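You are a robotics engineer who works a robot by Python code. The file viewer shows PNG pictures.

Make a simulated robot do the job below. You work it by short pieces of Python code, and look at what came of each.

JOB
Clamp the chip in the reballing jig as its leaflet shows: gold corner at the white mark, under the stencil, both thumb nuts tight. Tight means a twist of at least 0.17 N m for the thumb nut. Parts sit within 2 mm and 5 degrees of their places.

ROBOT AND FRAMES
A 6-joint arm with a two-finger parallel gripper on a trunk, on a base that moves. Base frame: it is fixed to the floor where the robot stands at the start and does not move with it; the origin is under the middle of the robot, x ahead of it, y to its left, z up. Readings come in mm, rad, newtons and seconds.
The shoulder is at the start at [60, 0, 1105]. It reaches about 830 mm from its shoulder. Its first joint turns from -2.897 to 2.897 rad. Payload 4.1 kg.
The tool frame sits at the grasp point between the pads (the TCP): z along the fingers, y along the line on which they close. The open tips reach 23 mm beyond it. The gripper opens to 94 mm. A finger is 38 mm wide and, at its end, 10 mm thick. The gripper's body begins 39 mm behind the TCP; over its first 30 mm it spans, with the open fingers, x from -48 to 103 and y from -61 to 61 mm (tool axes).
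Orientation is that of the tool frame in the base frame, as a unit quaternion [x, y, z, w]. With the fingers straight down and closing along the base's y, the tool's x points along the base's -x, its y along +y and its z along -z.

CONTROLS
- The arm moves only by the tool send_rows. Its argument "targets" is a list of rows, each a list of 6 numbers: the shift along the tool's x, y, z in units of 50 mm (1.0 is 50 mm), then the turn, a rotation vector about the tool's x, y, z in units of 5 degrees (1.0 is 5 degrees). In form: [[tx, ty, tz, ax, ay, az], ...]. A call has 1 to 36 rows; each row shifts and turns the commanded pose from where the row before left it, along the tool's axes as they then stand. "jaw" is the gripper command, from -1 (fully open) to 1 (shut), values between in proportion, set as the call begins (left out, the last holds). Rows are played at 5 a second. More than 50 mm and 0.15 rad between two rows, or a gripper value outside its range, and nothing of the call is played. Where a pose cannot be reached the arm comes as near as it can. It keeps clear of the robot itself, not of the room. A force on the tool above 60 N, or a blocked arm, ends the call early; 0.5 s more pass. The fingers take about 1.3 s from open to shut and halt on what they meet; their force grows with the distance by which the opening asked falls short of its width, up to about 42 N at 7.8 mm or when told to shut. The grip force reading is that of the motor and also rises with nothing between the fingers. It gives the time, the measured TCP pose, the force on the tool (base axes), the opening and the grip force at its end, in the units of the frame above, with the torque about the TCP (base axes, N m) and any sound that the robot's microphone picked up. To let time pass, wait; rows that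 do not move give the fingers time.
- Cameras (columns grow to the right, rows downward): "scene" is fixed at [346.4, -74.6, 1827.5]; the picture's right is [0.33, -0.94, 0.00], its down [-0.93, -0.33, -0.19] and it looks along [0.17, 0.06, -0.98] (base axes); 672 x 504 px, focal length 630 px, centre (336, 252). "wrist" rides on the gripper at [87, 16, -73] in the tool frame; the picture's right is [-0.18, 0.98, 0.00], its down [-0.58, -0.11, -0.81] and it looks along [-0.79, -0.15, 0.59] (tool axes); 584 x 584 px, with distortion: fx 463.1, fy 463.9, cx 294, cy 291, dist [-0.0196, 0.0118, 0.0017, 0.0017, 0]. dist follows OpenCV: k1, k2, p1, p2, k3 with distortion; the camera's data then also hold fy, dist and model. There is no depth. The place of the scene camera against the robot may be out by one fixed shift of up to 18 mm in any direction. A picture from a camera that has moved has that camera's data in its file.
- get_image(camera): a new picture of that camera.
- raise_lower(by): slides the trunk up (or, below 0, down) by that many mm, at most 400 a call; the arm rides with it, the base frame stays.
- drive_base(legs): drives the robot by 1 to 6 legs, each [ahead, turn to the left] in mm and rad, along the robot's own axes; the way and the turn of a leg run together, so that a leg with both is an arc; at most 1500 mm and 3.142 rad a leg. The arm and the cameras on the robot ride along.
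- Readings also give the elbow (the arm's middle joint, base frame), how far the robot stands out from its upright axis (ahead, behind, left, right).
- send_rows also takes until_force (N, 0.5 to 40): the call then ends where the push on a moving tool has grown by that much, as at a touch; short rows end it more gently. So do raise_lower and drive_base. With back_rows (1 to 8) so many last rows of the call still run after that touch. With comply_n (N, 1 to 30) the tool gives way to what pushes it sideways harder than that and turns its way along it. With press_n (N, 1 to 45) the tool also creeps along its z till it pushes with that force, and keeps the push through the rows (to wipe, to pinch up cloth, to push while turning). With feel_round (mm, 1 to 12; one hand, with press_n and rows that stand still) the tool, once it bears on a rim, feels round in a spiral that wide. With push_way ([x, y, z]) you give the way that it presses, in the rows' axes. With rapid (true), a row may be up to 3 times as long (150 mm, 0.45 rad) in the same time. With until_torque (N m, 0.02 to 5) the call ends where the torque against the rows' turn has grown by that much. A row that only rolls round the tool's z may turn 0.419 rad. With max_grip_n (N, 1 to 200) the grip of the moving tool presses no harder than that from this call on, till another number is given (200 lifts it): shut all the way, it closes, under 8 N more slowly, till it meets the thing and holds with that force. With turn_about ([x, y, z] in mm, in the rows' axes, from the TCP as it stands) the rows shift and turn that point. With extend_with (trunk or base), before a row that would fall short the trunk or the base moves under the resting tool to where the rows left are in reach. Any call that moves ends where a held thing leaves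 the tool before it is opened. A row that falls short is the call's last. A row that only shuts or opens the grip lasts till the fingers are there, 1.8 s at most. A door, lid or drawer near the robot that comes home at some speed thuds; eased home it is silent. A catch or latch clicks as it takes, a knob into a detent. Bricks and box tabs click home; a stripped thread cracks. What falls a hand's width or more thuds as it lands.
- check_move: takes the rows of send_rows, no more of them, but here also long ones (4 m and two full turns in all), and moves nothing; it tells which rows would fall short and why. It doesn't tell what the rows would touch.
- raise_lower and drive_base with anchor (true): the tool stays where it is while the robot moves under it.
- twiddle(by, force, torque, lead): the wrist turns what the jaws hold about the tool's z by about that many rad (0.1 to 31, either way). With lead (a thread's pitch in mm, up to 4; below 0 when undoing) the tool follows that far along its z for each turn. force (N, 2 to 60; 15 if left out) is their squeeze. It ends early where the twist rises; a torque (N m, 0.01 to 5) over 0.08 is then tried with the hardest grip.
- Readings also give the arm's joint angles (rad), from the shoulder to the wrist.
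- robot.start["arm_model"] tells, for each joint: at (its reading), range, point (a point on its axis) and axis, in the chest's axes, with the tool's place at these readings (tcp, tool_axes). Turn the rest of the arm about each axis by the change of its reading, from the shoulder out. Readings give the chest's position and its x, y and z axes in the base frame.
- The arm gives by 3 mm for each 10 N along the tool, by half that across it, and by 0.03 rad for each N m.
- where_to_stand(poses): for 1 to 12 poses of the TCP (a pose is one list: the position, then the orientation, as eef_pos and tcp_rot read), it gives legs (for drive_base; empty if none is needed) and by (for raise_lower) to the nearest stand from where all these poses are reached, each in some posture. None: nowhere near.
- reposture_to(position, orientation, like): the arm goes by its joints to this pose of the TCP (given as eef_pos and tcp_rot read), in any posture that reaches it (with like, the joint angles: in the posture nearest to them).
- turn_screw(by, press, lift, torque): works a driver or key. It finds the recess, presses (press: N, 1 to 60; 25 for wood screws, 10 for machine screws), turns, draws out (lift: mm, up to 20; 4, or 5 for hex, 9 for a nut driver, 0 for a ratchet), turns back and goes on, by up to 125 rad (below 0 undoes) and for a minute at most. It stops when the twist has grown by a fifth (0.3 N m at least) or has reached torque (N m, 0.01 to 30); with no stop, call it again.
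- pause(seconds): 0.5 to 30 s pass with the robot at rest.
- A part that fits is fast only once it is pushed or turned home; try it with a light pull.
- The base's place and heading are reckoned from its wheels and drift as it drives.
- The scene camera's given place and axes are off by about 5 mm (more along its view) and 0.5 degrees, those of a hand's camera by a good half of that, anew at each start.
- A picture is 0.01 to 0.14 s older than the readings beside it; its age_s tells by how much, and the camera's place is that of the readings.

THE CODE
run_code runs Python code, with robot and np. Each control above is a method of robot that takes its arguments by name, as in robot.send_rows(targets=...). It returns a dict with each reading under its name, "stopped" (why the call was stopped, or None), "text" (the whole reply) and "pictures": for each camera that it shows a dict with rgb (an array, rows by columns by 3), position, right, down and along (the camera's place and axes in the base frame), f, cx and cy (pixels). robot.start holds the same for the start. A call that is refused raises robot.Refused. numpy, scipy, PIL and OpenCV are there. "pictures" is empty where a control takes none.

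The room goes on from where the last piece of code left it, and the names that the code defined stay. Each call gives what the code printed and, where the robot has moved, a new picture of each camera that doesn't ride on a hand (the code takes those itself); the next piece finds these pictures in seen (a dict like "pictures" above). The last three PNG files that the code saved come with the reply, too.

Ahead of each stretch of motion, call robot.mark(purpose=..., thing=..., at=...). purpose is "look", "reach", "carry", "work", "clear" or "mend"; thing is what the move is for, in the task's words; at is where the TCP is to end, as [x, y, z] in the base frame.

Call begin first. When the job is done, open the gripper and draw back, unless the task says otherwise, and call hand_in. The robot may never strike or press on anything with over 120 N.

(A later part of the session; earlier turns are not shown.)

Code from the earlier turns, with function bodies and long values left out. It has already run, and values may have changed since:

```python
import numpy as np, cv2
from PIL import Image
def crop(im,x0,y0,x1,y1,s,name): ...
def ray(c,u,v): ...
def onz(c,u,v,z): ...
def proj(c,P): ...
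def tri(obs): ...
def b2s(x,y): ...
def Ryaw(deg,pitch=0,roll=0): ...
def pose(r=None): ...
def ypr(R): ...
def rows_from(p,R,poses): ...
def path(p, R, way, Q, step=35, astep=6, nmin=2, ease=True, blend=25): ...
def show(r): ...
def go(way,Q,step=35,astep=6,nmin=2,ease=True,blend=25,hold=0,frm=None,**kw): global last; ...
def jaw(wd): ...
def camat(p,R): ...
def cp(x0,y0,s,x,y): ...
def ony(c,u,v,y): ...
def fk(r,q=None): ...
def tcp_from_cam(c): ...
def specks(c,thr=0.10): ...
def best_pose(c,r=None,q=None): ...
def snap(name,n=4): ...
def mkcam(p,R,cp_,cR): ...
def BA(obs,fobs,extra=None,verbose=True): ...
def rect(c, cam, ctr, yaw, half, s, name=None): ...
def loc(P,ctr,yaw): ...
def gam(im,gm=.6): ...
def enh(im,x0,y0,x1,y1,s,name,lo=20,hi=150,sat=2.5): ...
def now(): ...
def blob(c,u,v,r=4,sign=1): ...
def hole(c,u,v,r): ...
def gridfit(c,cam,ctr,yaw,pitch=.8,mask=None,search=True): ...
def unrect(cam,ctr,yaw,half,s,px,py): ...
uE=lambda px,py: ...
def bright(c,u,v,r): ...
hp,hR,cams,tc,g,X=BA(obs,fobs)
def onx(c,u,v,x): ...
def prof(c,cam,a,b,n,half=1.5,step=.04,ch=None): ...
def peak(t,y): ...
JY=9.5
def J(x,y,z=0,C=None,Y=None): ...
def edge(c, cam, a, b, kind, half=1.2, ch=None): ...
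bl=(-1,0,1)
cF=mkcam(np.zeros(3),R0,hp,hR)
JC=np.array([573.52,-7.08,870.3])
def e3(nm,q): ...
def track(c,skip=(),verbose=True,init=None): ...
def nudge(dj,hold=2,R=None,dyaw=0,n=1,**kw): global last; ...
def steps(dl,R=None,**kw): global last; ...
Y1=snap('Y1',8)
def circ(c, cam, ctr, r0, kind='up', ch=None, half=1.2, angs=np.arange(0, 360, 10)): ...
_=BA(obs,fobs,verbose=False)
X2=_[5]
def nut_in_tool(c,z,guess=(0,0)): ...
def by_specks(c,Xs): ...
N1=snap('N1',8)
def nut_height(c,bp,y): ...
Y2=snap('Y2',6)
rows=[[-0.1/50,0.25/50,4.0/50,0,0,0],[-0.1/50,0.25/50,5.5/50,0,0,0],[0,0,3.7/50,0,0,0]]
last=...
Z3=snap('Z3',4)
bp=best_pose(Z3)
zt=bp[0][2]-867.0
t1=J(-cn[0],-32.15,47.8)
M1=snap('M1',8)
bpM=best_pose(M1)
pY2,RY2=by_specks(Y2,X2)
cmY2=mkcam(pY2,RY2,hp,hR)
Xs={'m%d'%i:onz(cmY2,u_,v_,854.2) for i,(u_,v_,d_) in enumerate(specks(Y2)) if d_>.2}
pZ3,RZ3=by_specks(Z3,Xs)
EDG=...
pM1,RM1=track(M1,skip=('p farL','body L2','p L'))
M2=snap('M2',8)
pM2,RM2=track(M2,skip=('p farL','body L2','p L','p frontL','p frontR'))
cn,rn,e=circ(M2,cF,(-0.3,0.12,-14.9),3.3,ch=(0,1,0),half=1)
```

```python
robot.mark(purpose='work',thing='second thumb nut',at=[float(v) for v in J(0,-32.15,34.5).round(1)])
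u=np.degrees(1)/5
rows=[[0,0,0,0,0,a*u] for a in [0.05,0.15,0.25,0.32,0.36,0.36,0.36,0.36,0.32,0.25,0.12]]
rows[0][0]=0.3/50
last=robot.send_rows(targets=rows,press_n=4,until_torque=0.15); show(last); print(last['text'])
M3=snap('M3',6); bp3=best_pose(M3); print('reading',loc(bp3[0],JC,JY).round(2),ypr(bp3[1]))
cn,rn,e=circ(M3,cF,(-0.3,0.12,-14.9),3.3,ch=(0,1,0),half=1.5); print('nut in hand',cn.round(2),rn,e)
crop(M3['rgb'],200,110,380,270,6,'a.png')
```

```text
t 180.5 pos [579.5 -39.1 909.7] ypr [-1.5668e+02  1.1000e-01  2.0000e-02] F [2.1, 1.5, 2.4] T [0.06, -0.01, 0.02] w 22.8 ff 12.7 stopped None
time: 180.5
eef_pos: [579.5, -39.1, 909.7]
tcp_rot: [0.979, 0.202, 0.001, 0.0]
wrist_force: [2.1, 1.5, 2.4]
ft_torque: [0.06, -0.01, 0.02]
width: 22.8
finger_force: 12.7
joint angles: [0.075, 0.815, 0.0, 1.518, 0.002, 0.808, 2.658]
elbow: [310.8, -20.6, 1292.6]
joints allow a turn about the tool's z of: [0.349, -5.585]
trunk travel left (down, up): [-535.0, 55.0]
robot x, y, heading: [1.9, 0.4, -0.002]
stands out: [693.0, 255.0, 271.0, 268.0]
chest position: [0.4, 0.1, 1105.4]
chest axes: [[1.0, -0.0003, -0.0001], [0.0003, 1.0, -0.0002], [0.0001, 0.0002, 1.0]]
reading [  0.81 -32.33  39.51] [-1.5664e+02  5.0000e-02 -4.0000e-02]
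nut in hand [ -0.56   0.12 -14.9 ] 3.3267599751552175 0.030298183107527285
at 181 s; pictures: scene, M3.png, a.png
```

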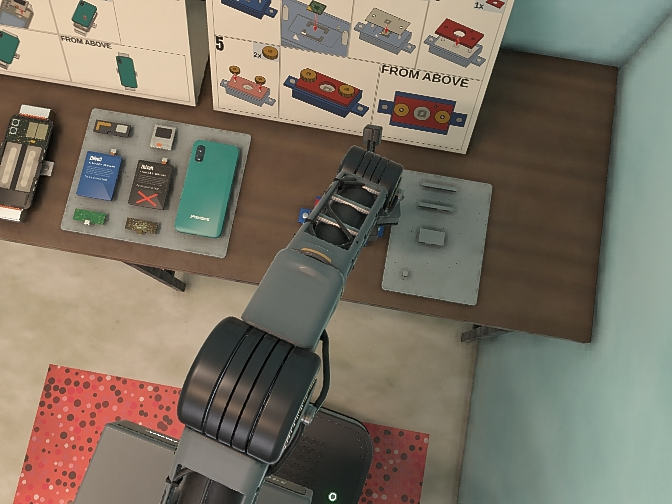

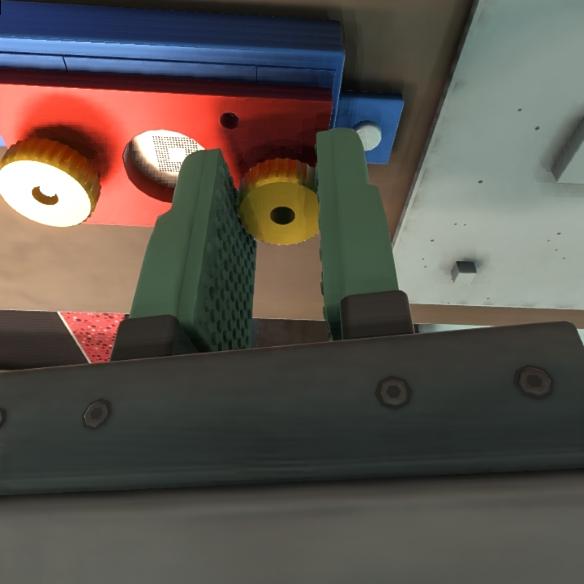

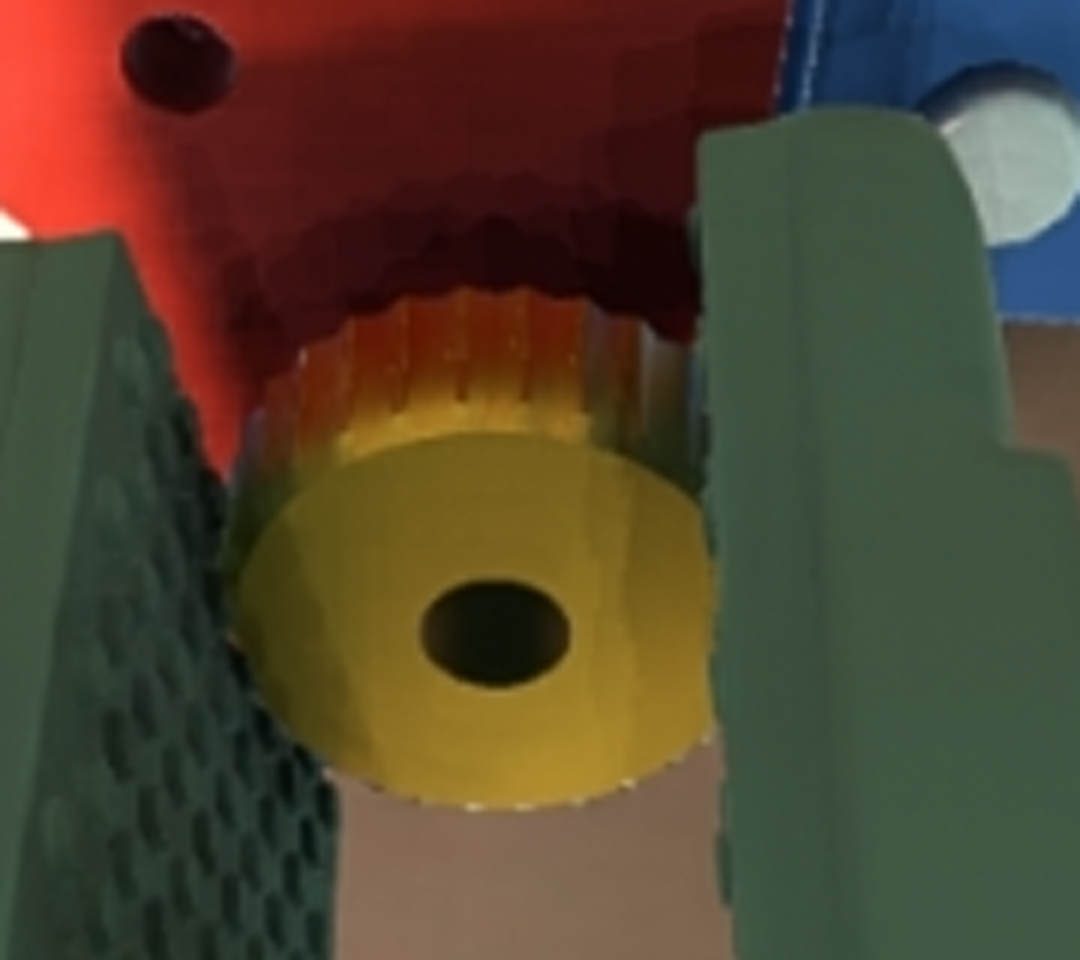

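```python
last=robot.twiddle(by=31,force=15,torque=0.25,lead=1.0); show(last); print(last['text'])
M5=snap('M5',6); bp5=best_pose(M5); print('reading',loc(bp5[0],JC,JY).round(2),ypr(bp5[1]),'nut top',nut_height(M5,bp5,-32.15))
crop(M5['rgb'],200,110,380,270,6,'a.png')
```

```text
t 246.1 pos [578.8 -39.7 906.7] ypr [-157.16    0.52   -0.83] F [0.0, 0.1, 0.3] T [0.01, 0.0, 0.01] w 35.6 ff 0.1 stopped None
time: 246.1
eef_pos: [578.8, -39.7, 906.7]
tcp_rot: [0.98, 0.198, 0.003, -0.008]
wrist_force: [0.0, 0.1, 0.3]
mean force: [0.09, -0.16, 0.14]
ft_torque: [0.01, 0.0, 0.01]
width: 35.6
finger_force: 0.1
joint angles: [0.08, 0.82, 0.0, 1.52, 0.023, 0.801, 2.648]
elbow: [314.1, -19.3, 1291.1]
trunk travel left (down, up): [-535.0, 55.0]
robot x, y, heading: [1.9, 0.4, -0.002]
stands out: [693.0, 255.0, 271.0, 268.0]
chest position: [0.3, 0.0, 1105.4]
chest axes: [[1.0, 0.0, 0.0], [0.0, 1.0, 0.0], [0.0, 0.0, 1.0]]
fingers rolled: 18.85
strokes: 7
reading [  0.13 -32.53  36.29] [-157.19    0.49   -0.81] nut top (array([ -0.  , -32.16,  20.24]), np.float64(3.374))
at 246 s; pictures: scene, M5.png, a.png
```

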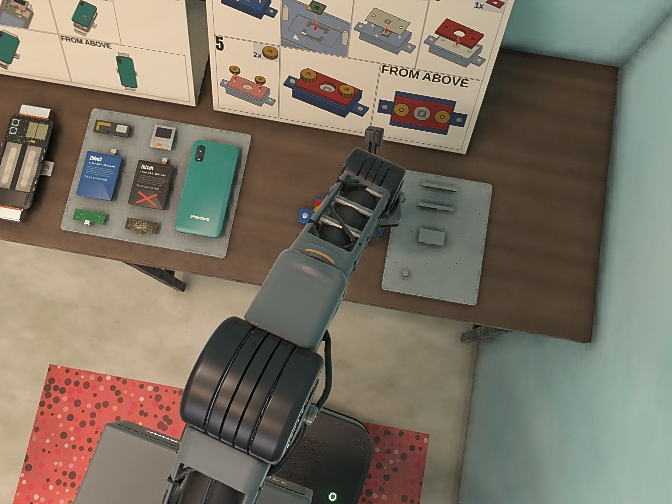

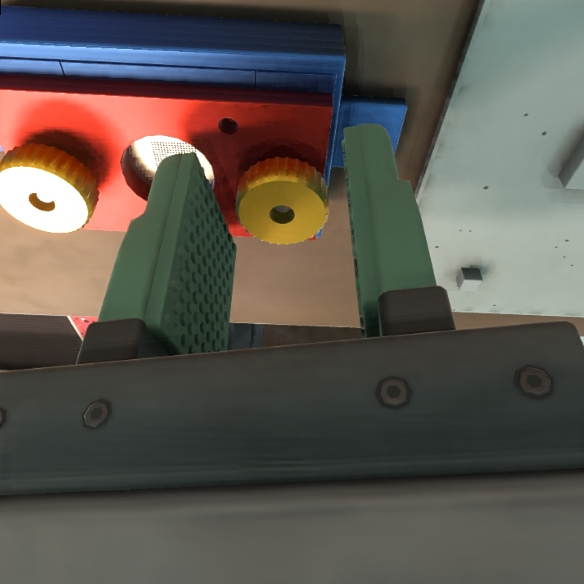

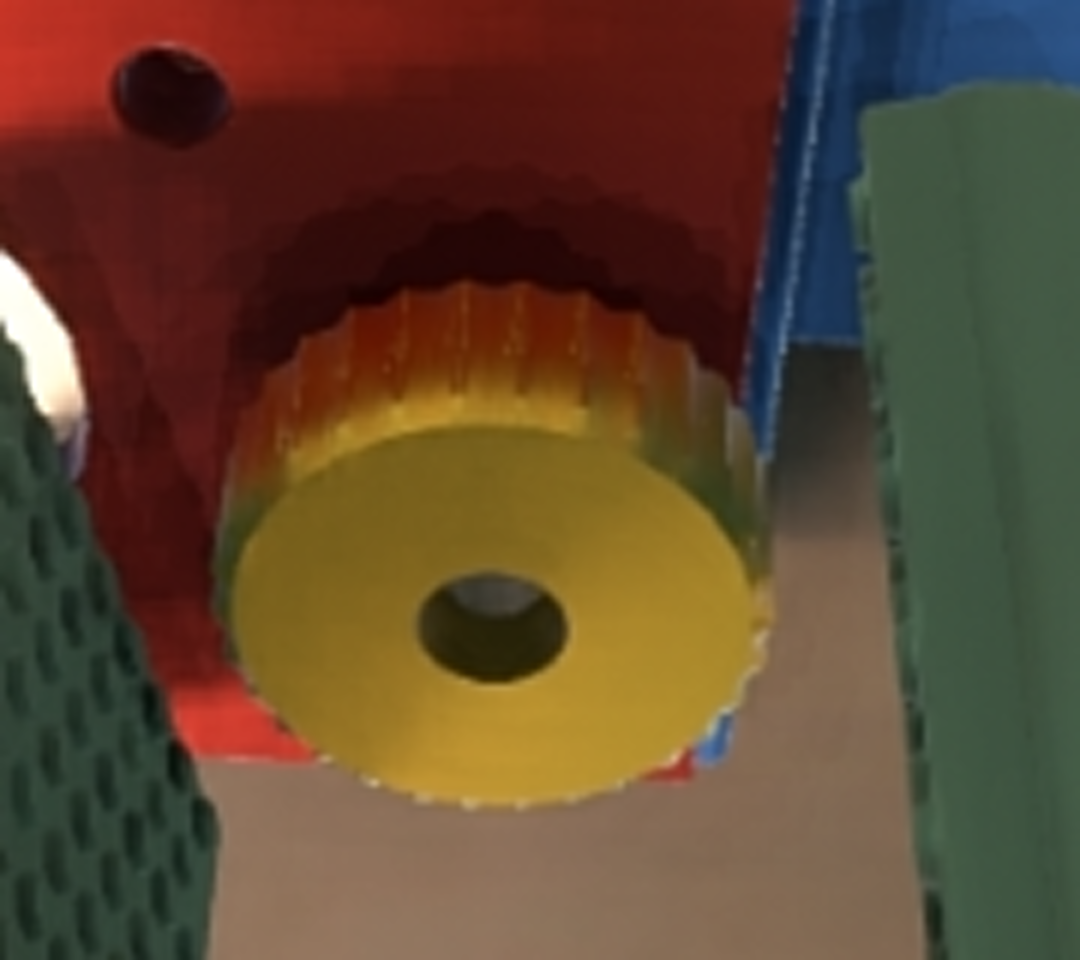

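```python
last=robot.twiddle(by=15,force=15,torque=0.25,lead=1.0); show(last); print(last['text'])
M6=snap('M6',6); bp6=best_pose(M6); print('reading',loc(bp6[0],JC,JY).round(2),ypr(bp6[1]),'nut top',nut_height(M6,bp6,-32.15))
crop(M6['rgb'],200,110,380,270,6,'a.png')
```

```text
t 284.2 pos [579.  -40.  904.1] ypr [-1.1052e+02  8.3000e-01  2.0000e-02] F [0.1, -0.2, -0.1] T [-0.01, -0.03, -0.03] w 35.3 ff 0.0 stopped the twist at the wrist rose to the torque asked for
time: 284.2
eef_pos: [579.0, -40.0, 904.1]
tcp_rot: [0.822, 0.57, 0.006, -0.004]
wrist_force: [0.1, -0.2, -0.1]
mean force: [0.15, -0.11, 0.11]
ft_torque: [-0.01, -0.03, -0.03]
width: 35.3
finger_force: 0.0
joint angles: [0.08, 0.82, 0.0, 1.524, 0.019, 0.792, 1.833]
elbow: [314.1, -19.3, 1291.1]
trunk travel left (down, up): [-535.0, 55.0]
robot x, y, heading: [1.9, 0.4, -0.002]
stands out: [649.0, 255.0, 271.0, 268.0]
chest position: [0.3, 0.0, 1105.4]
chest axes: [[1.0, 0.0, 0.0], [0.0, 1.0, 0.0], [0.0, 0.0, 1.0]]
fingers rolled: 5.358
strokes: 4
stopped: the twist at the wrist rose to the torque asked for
reading [  0.4  -32.82  35.05] [-1.104e+02  8.100e-01  6.000e-02] nut top (array([  0.43, -32.55,  19.07]), np.float64(3.378))
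at 284 s; pictures: scene, M6.png, a.png
```

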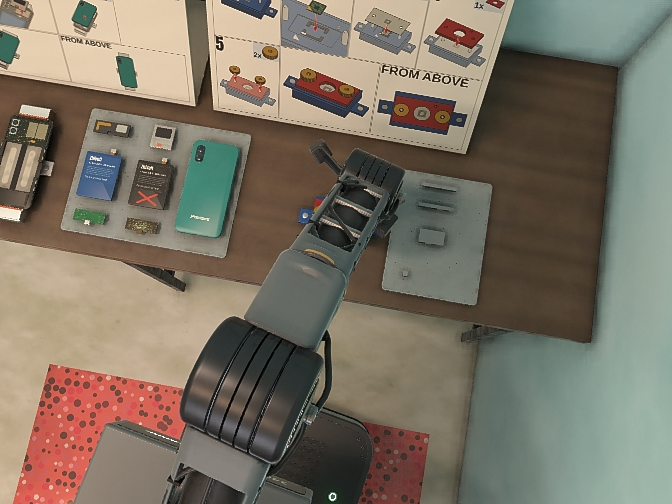

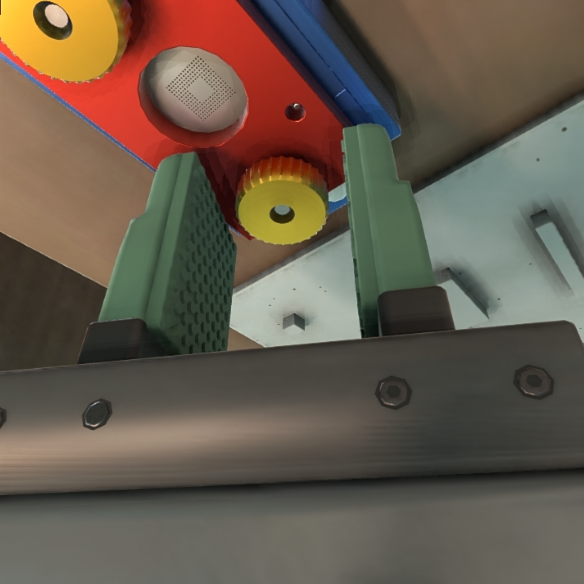

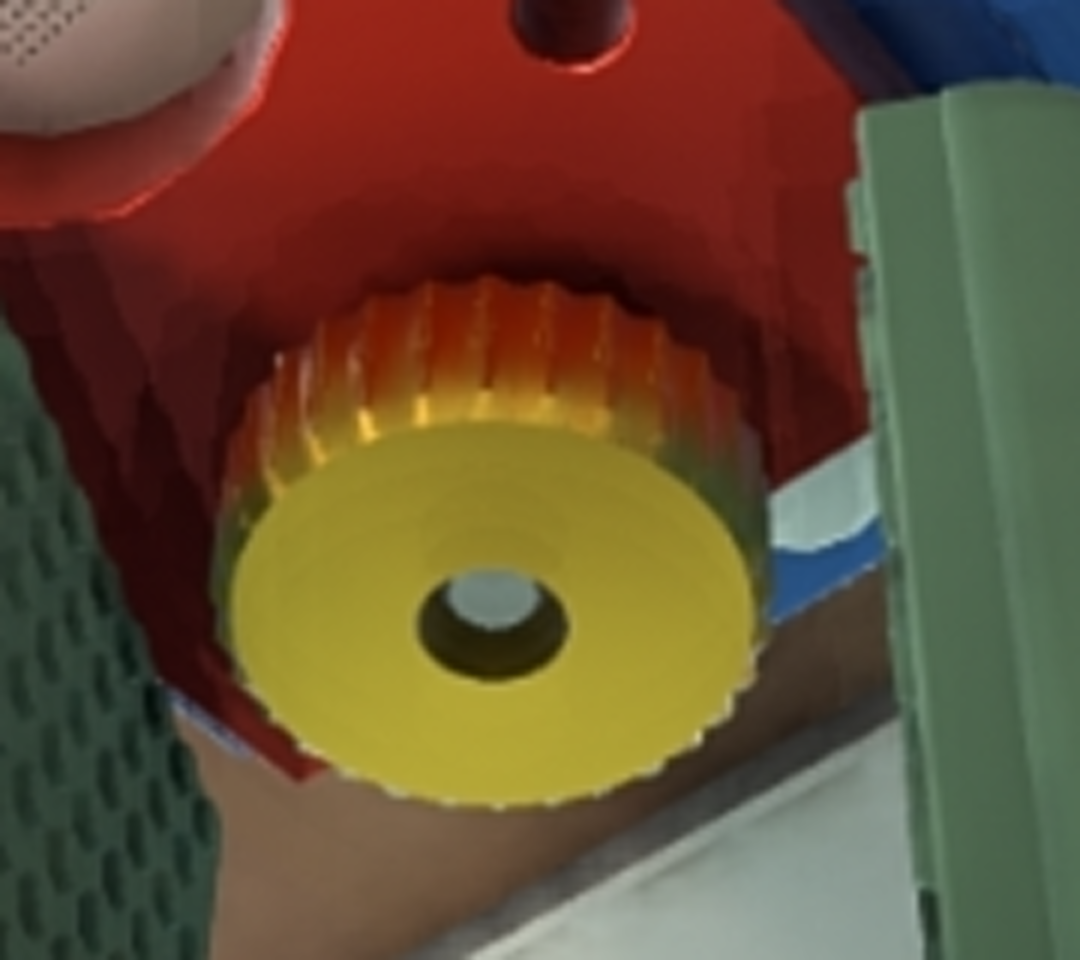

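```python
robot.mark(purpose='clear',thing='reballing jig',at=[462,-62,985])
p,R=bp6
ps=path(p,R,[(p[0],p[1],945),(462,-62,985)],Ryaw(14),step=36,astep=8,blend=25)
# hold the turn back for the first rows, while the tips are still beside the nut
last=robot.send_rows(targets=rows_from(p,R,ps),jaw=-1,max_grip_n=200); show(last)
Fin=snap('Fin',8); bpFin=best_pose(Fin); cmF=mkcam(*bpFin,hp,hR)
print('nut tops',nut_height(Fin,bpFin,32.15),nut_height(Fin,bpFin,-32.15))
uv=proj(cmF,J(0,0,5))[0].astype(int); crop(Fin['rgb'],uv[0]-120,uv[1]-70,uv[0]+120,uv[1]+70,5,'a.png')
sc=robot.get_image(camera='scene')['pictures']['scene']; crop(sc['rgb'],285,160,505,310,6,'b.png')
```

```text
t 288.9 pos [461.6 -63.3 985.9] ypr [ 1.414e+01  1.000e-02 -1.100e-01] F [-0.3, -0.3, -0.7] T [-0.02, -0.01, 0.02] w 94.1 ff 0.1 stopped None
nut tops (array([ 0.17, 31.53, 19.53]), np.float64(3.318)) (array([-2.000e-02, -3.256e+01,  1.954e+01]), np.float64(3.32))
at 289 s; pictures: scene, Fin.png, a.png, b.png
```

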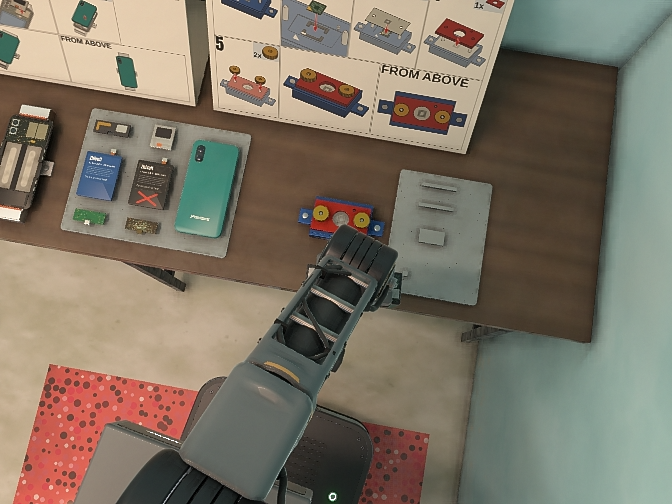

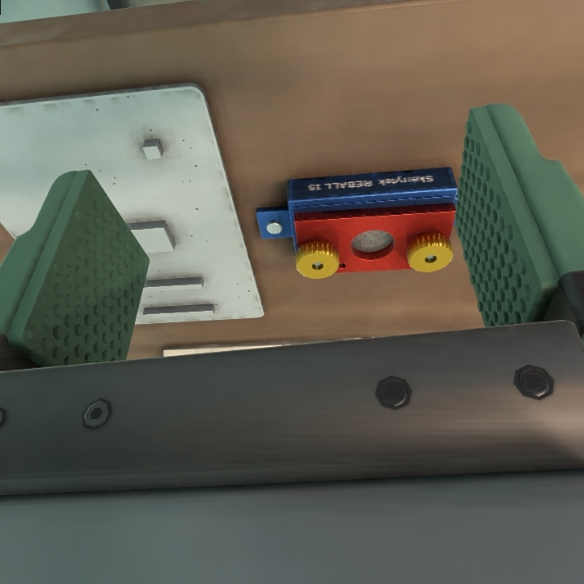

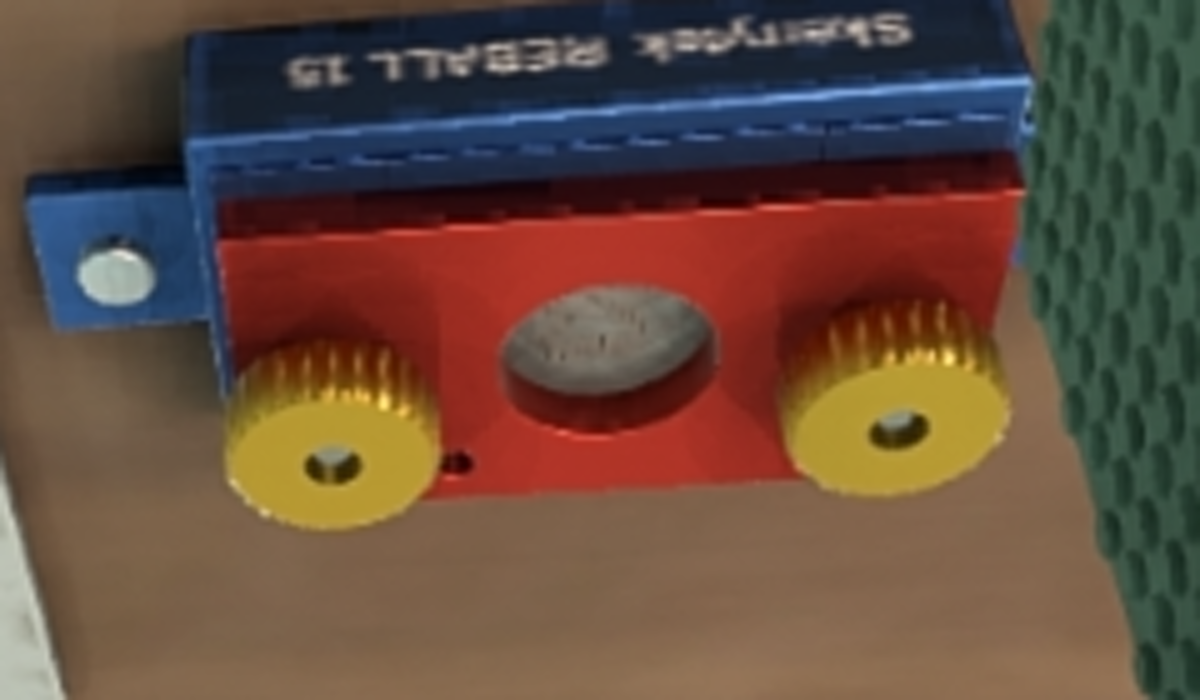

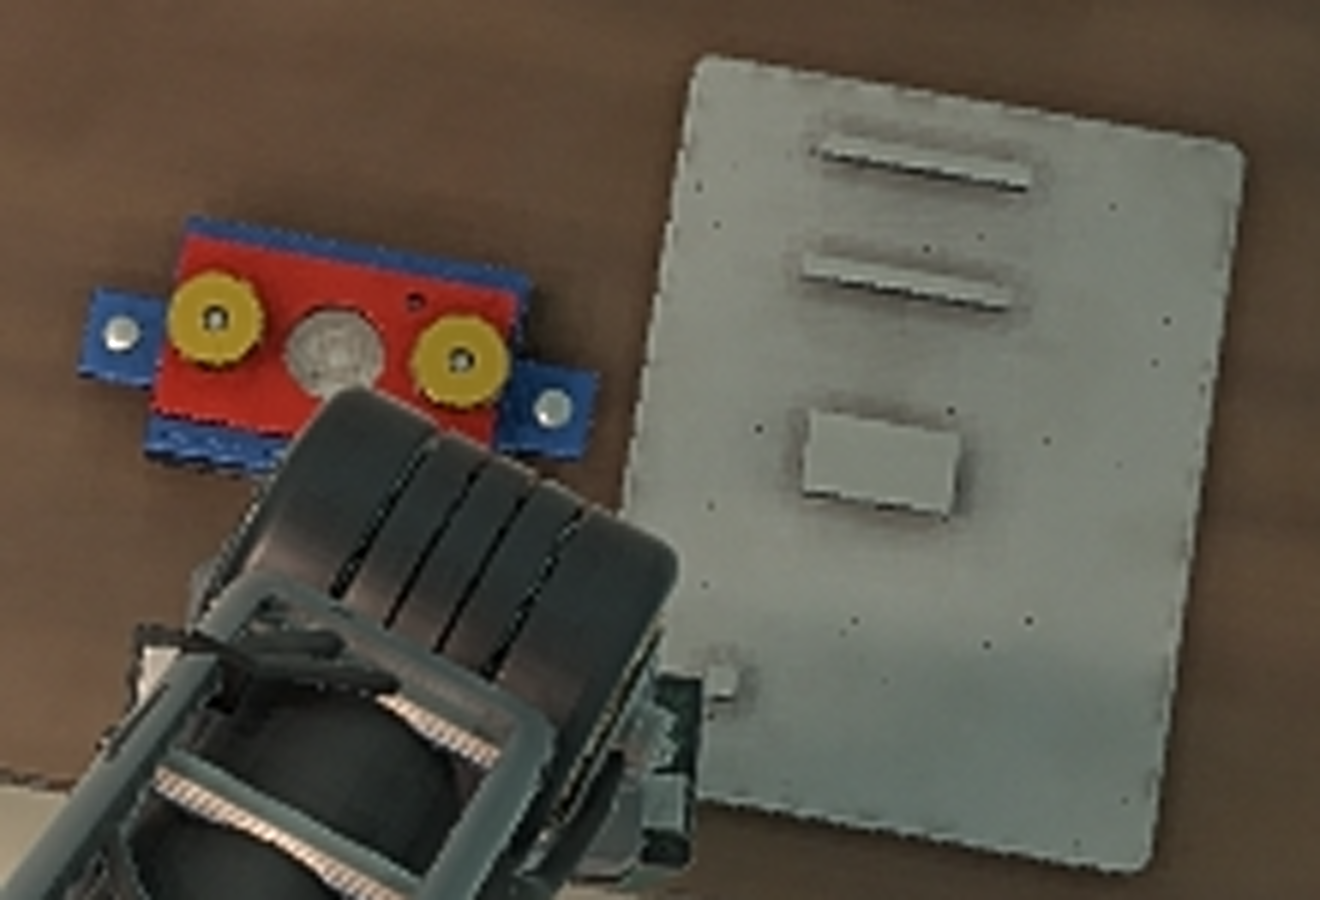

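Request:
hand_in()

```text
Handed in.
```

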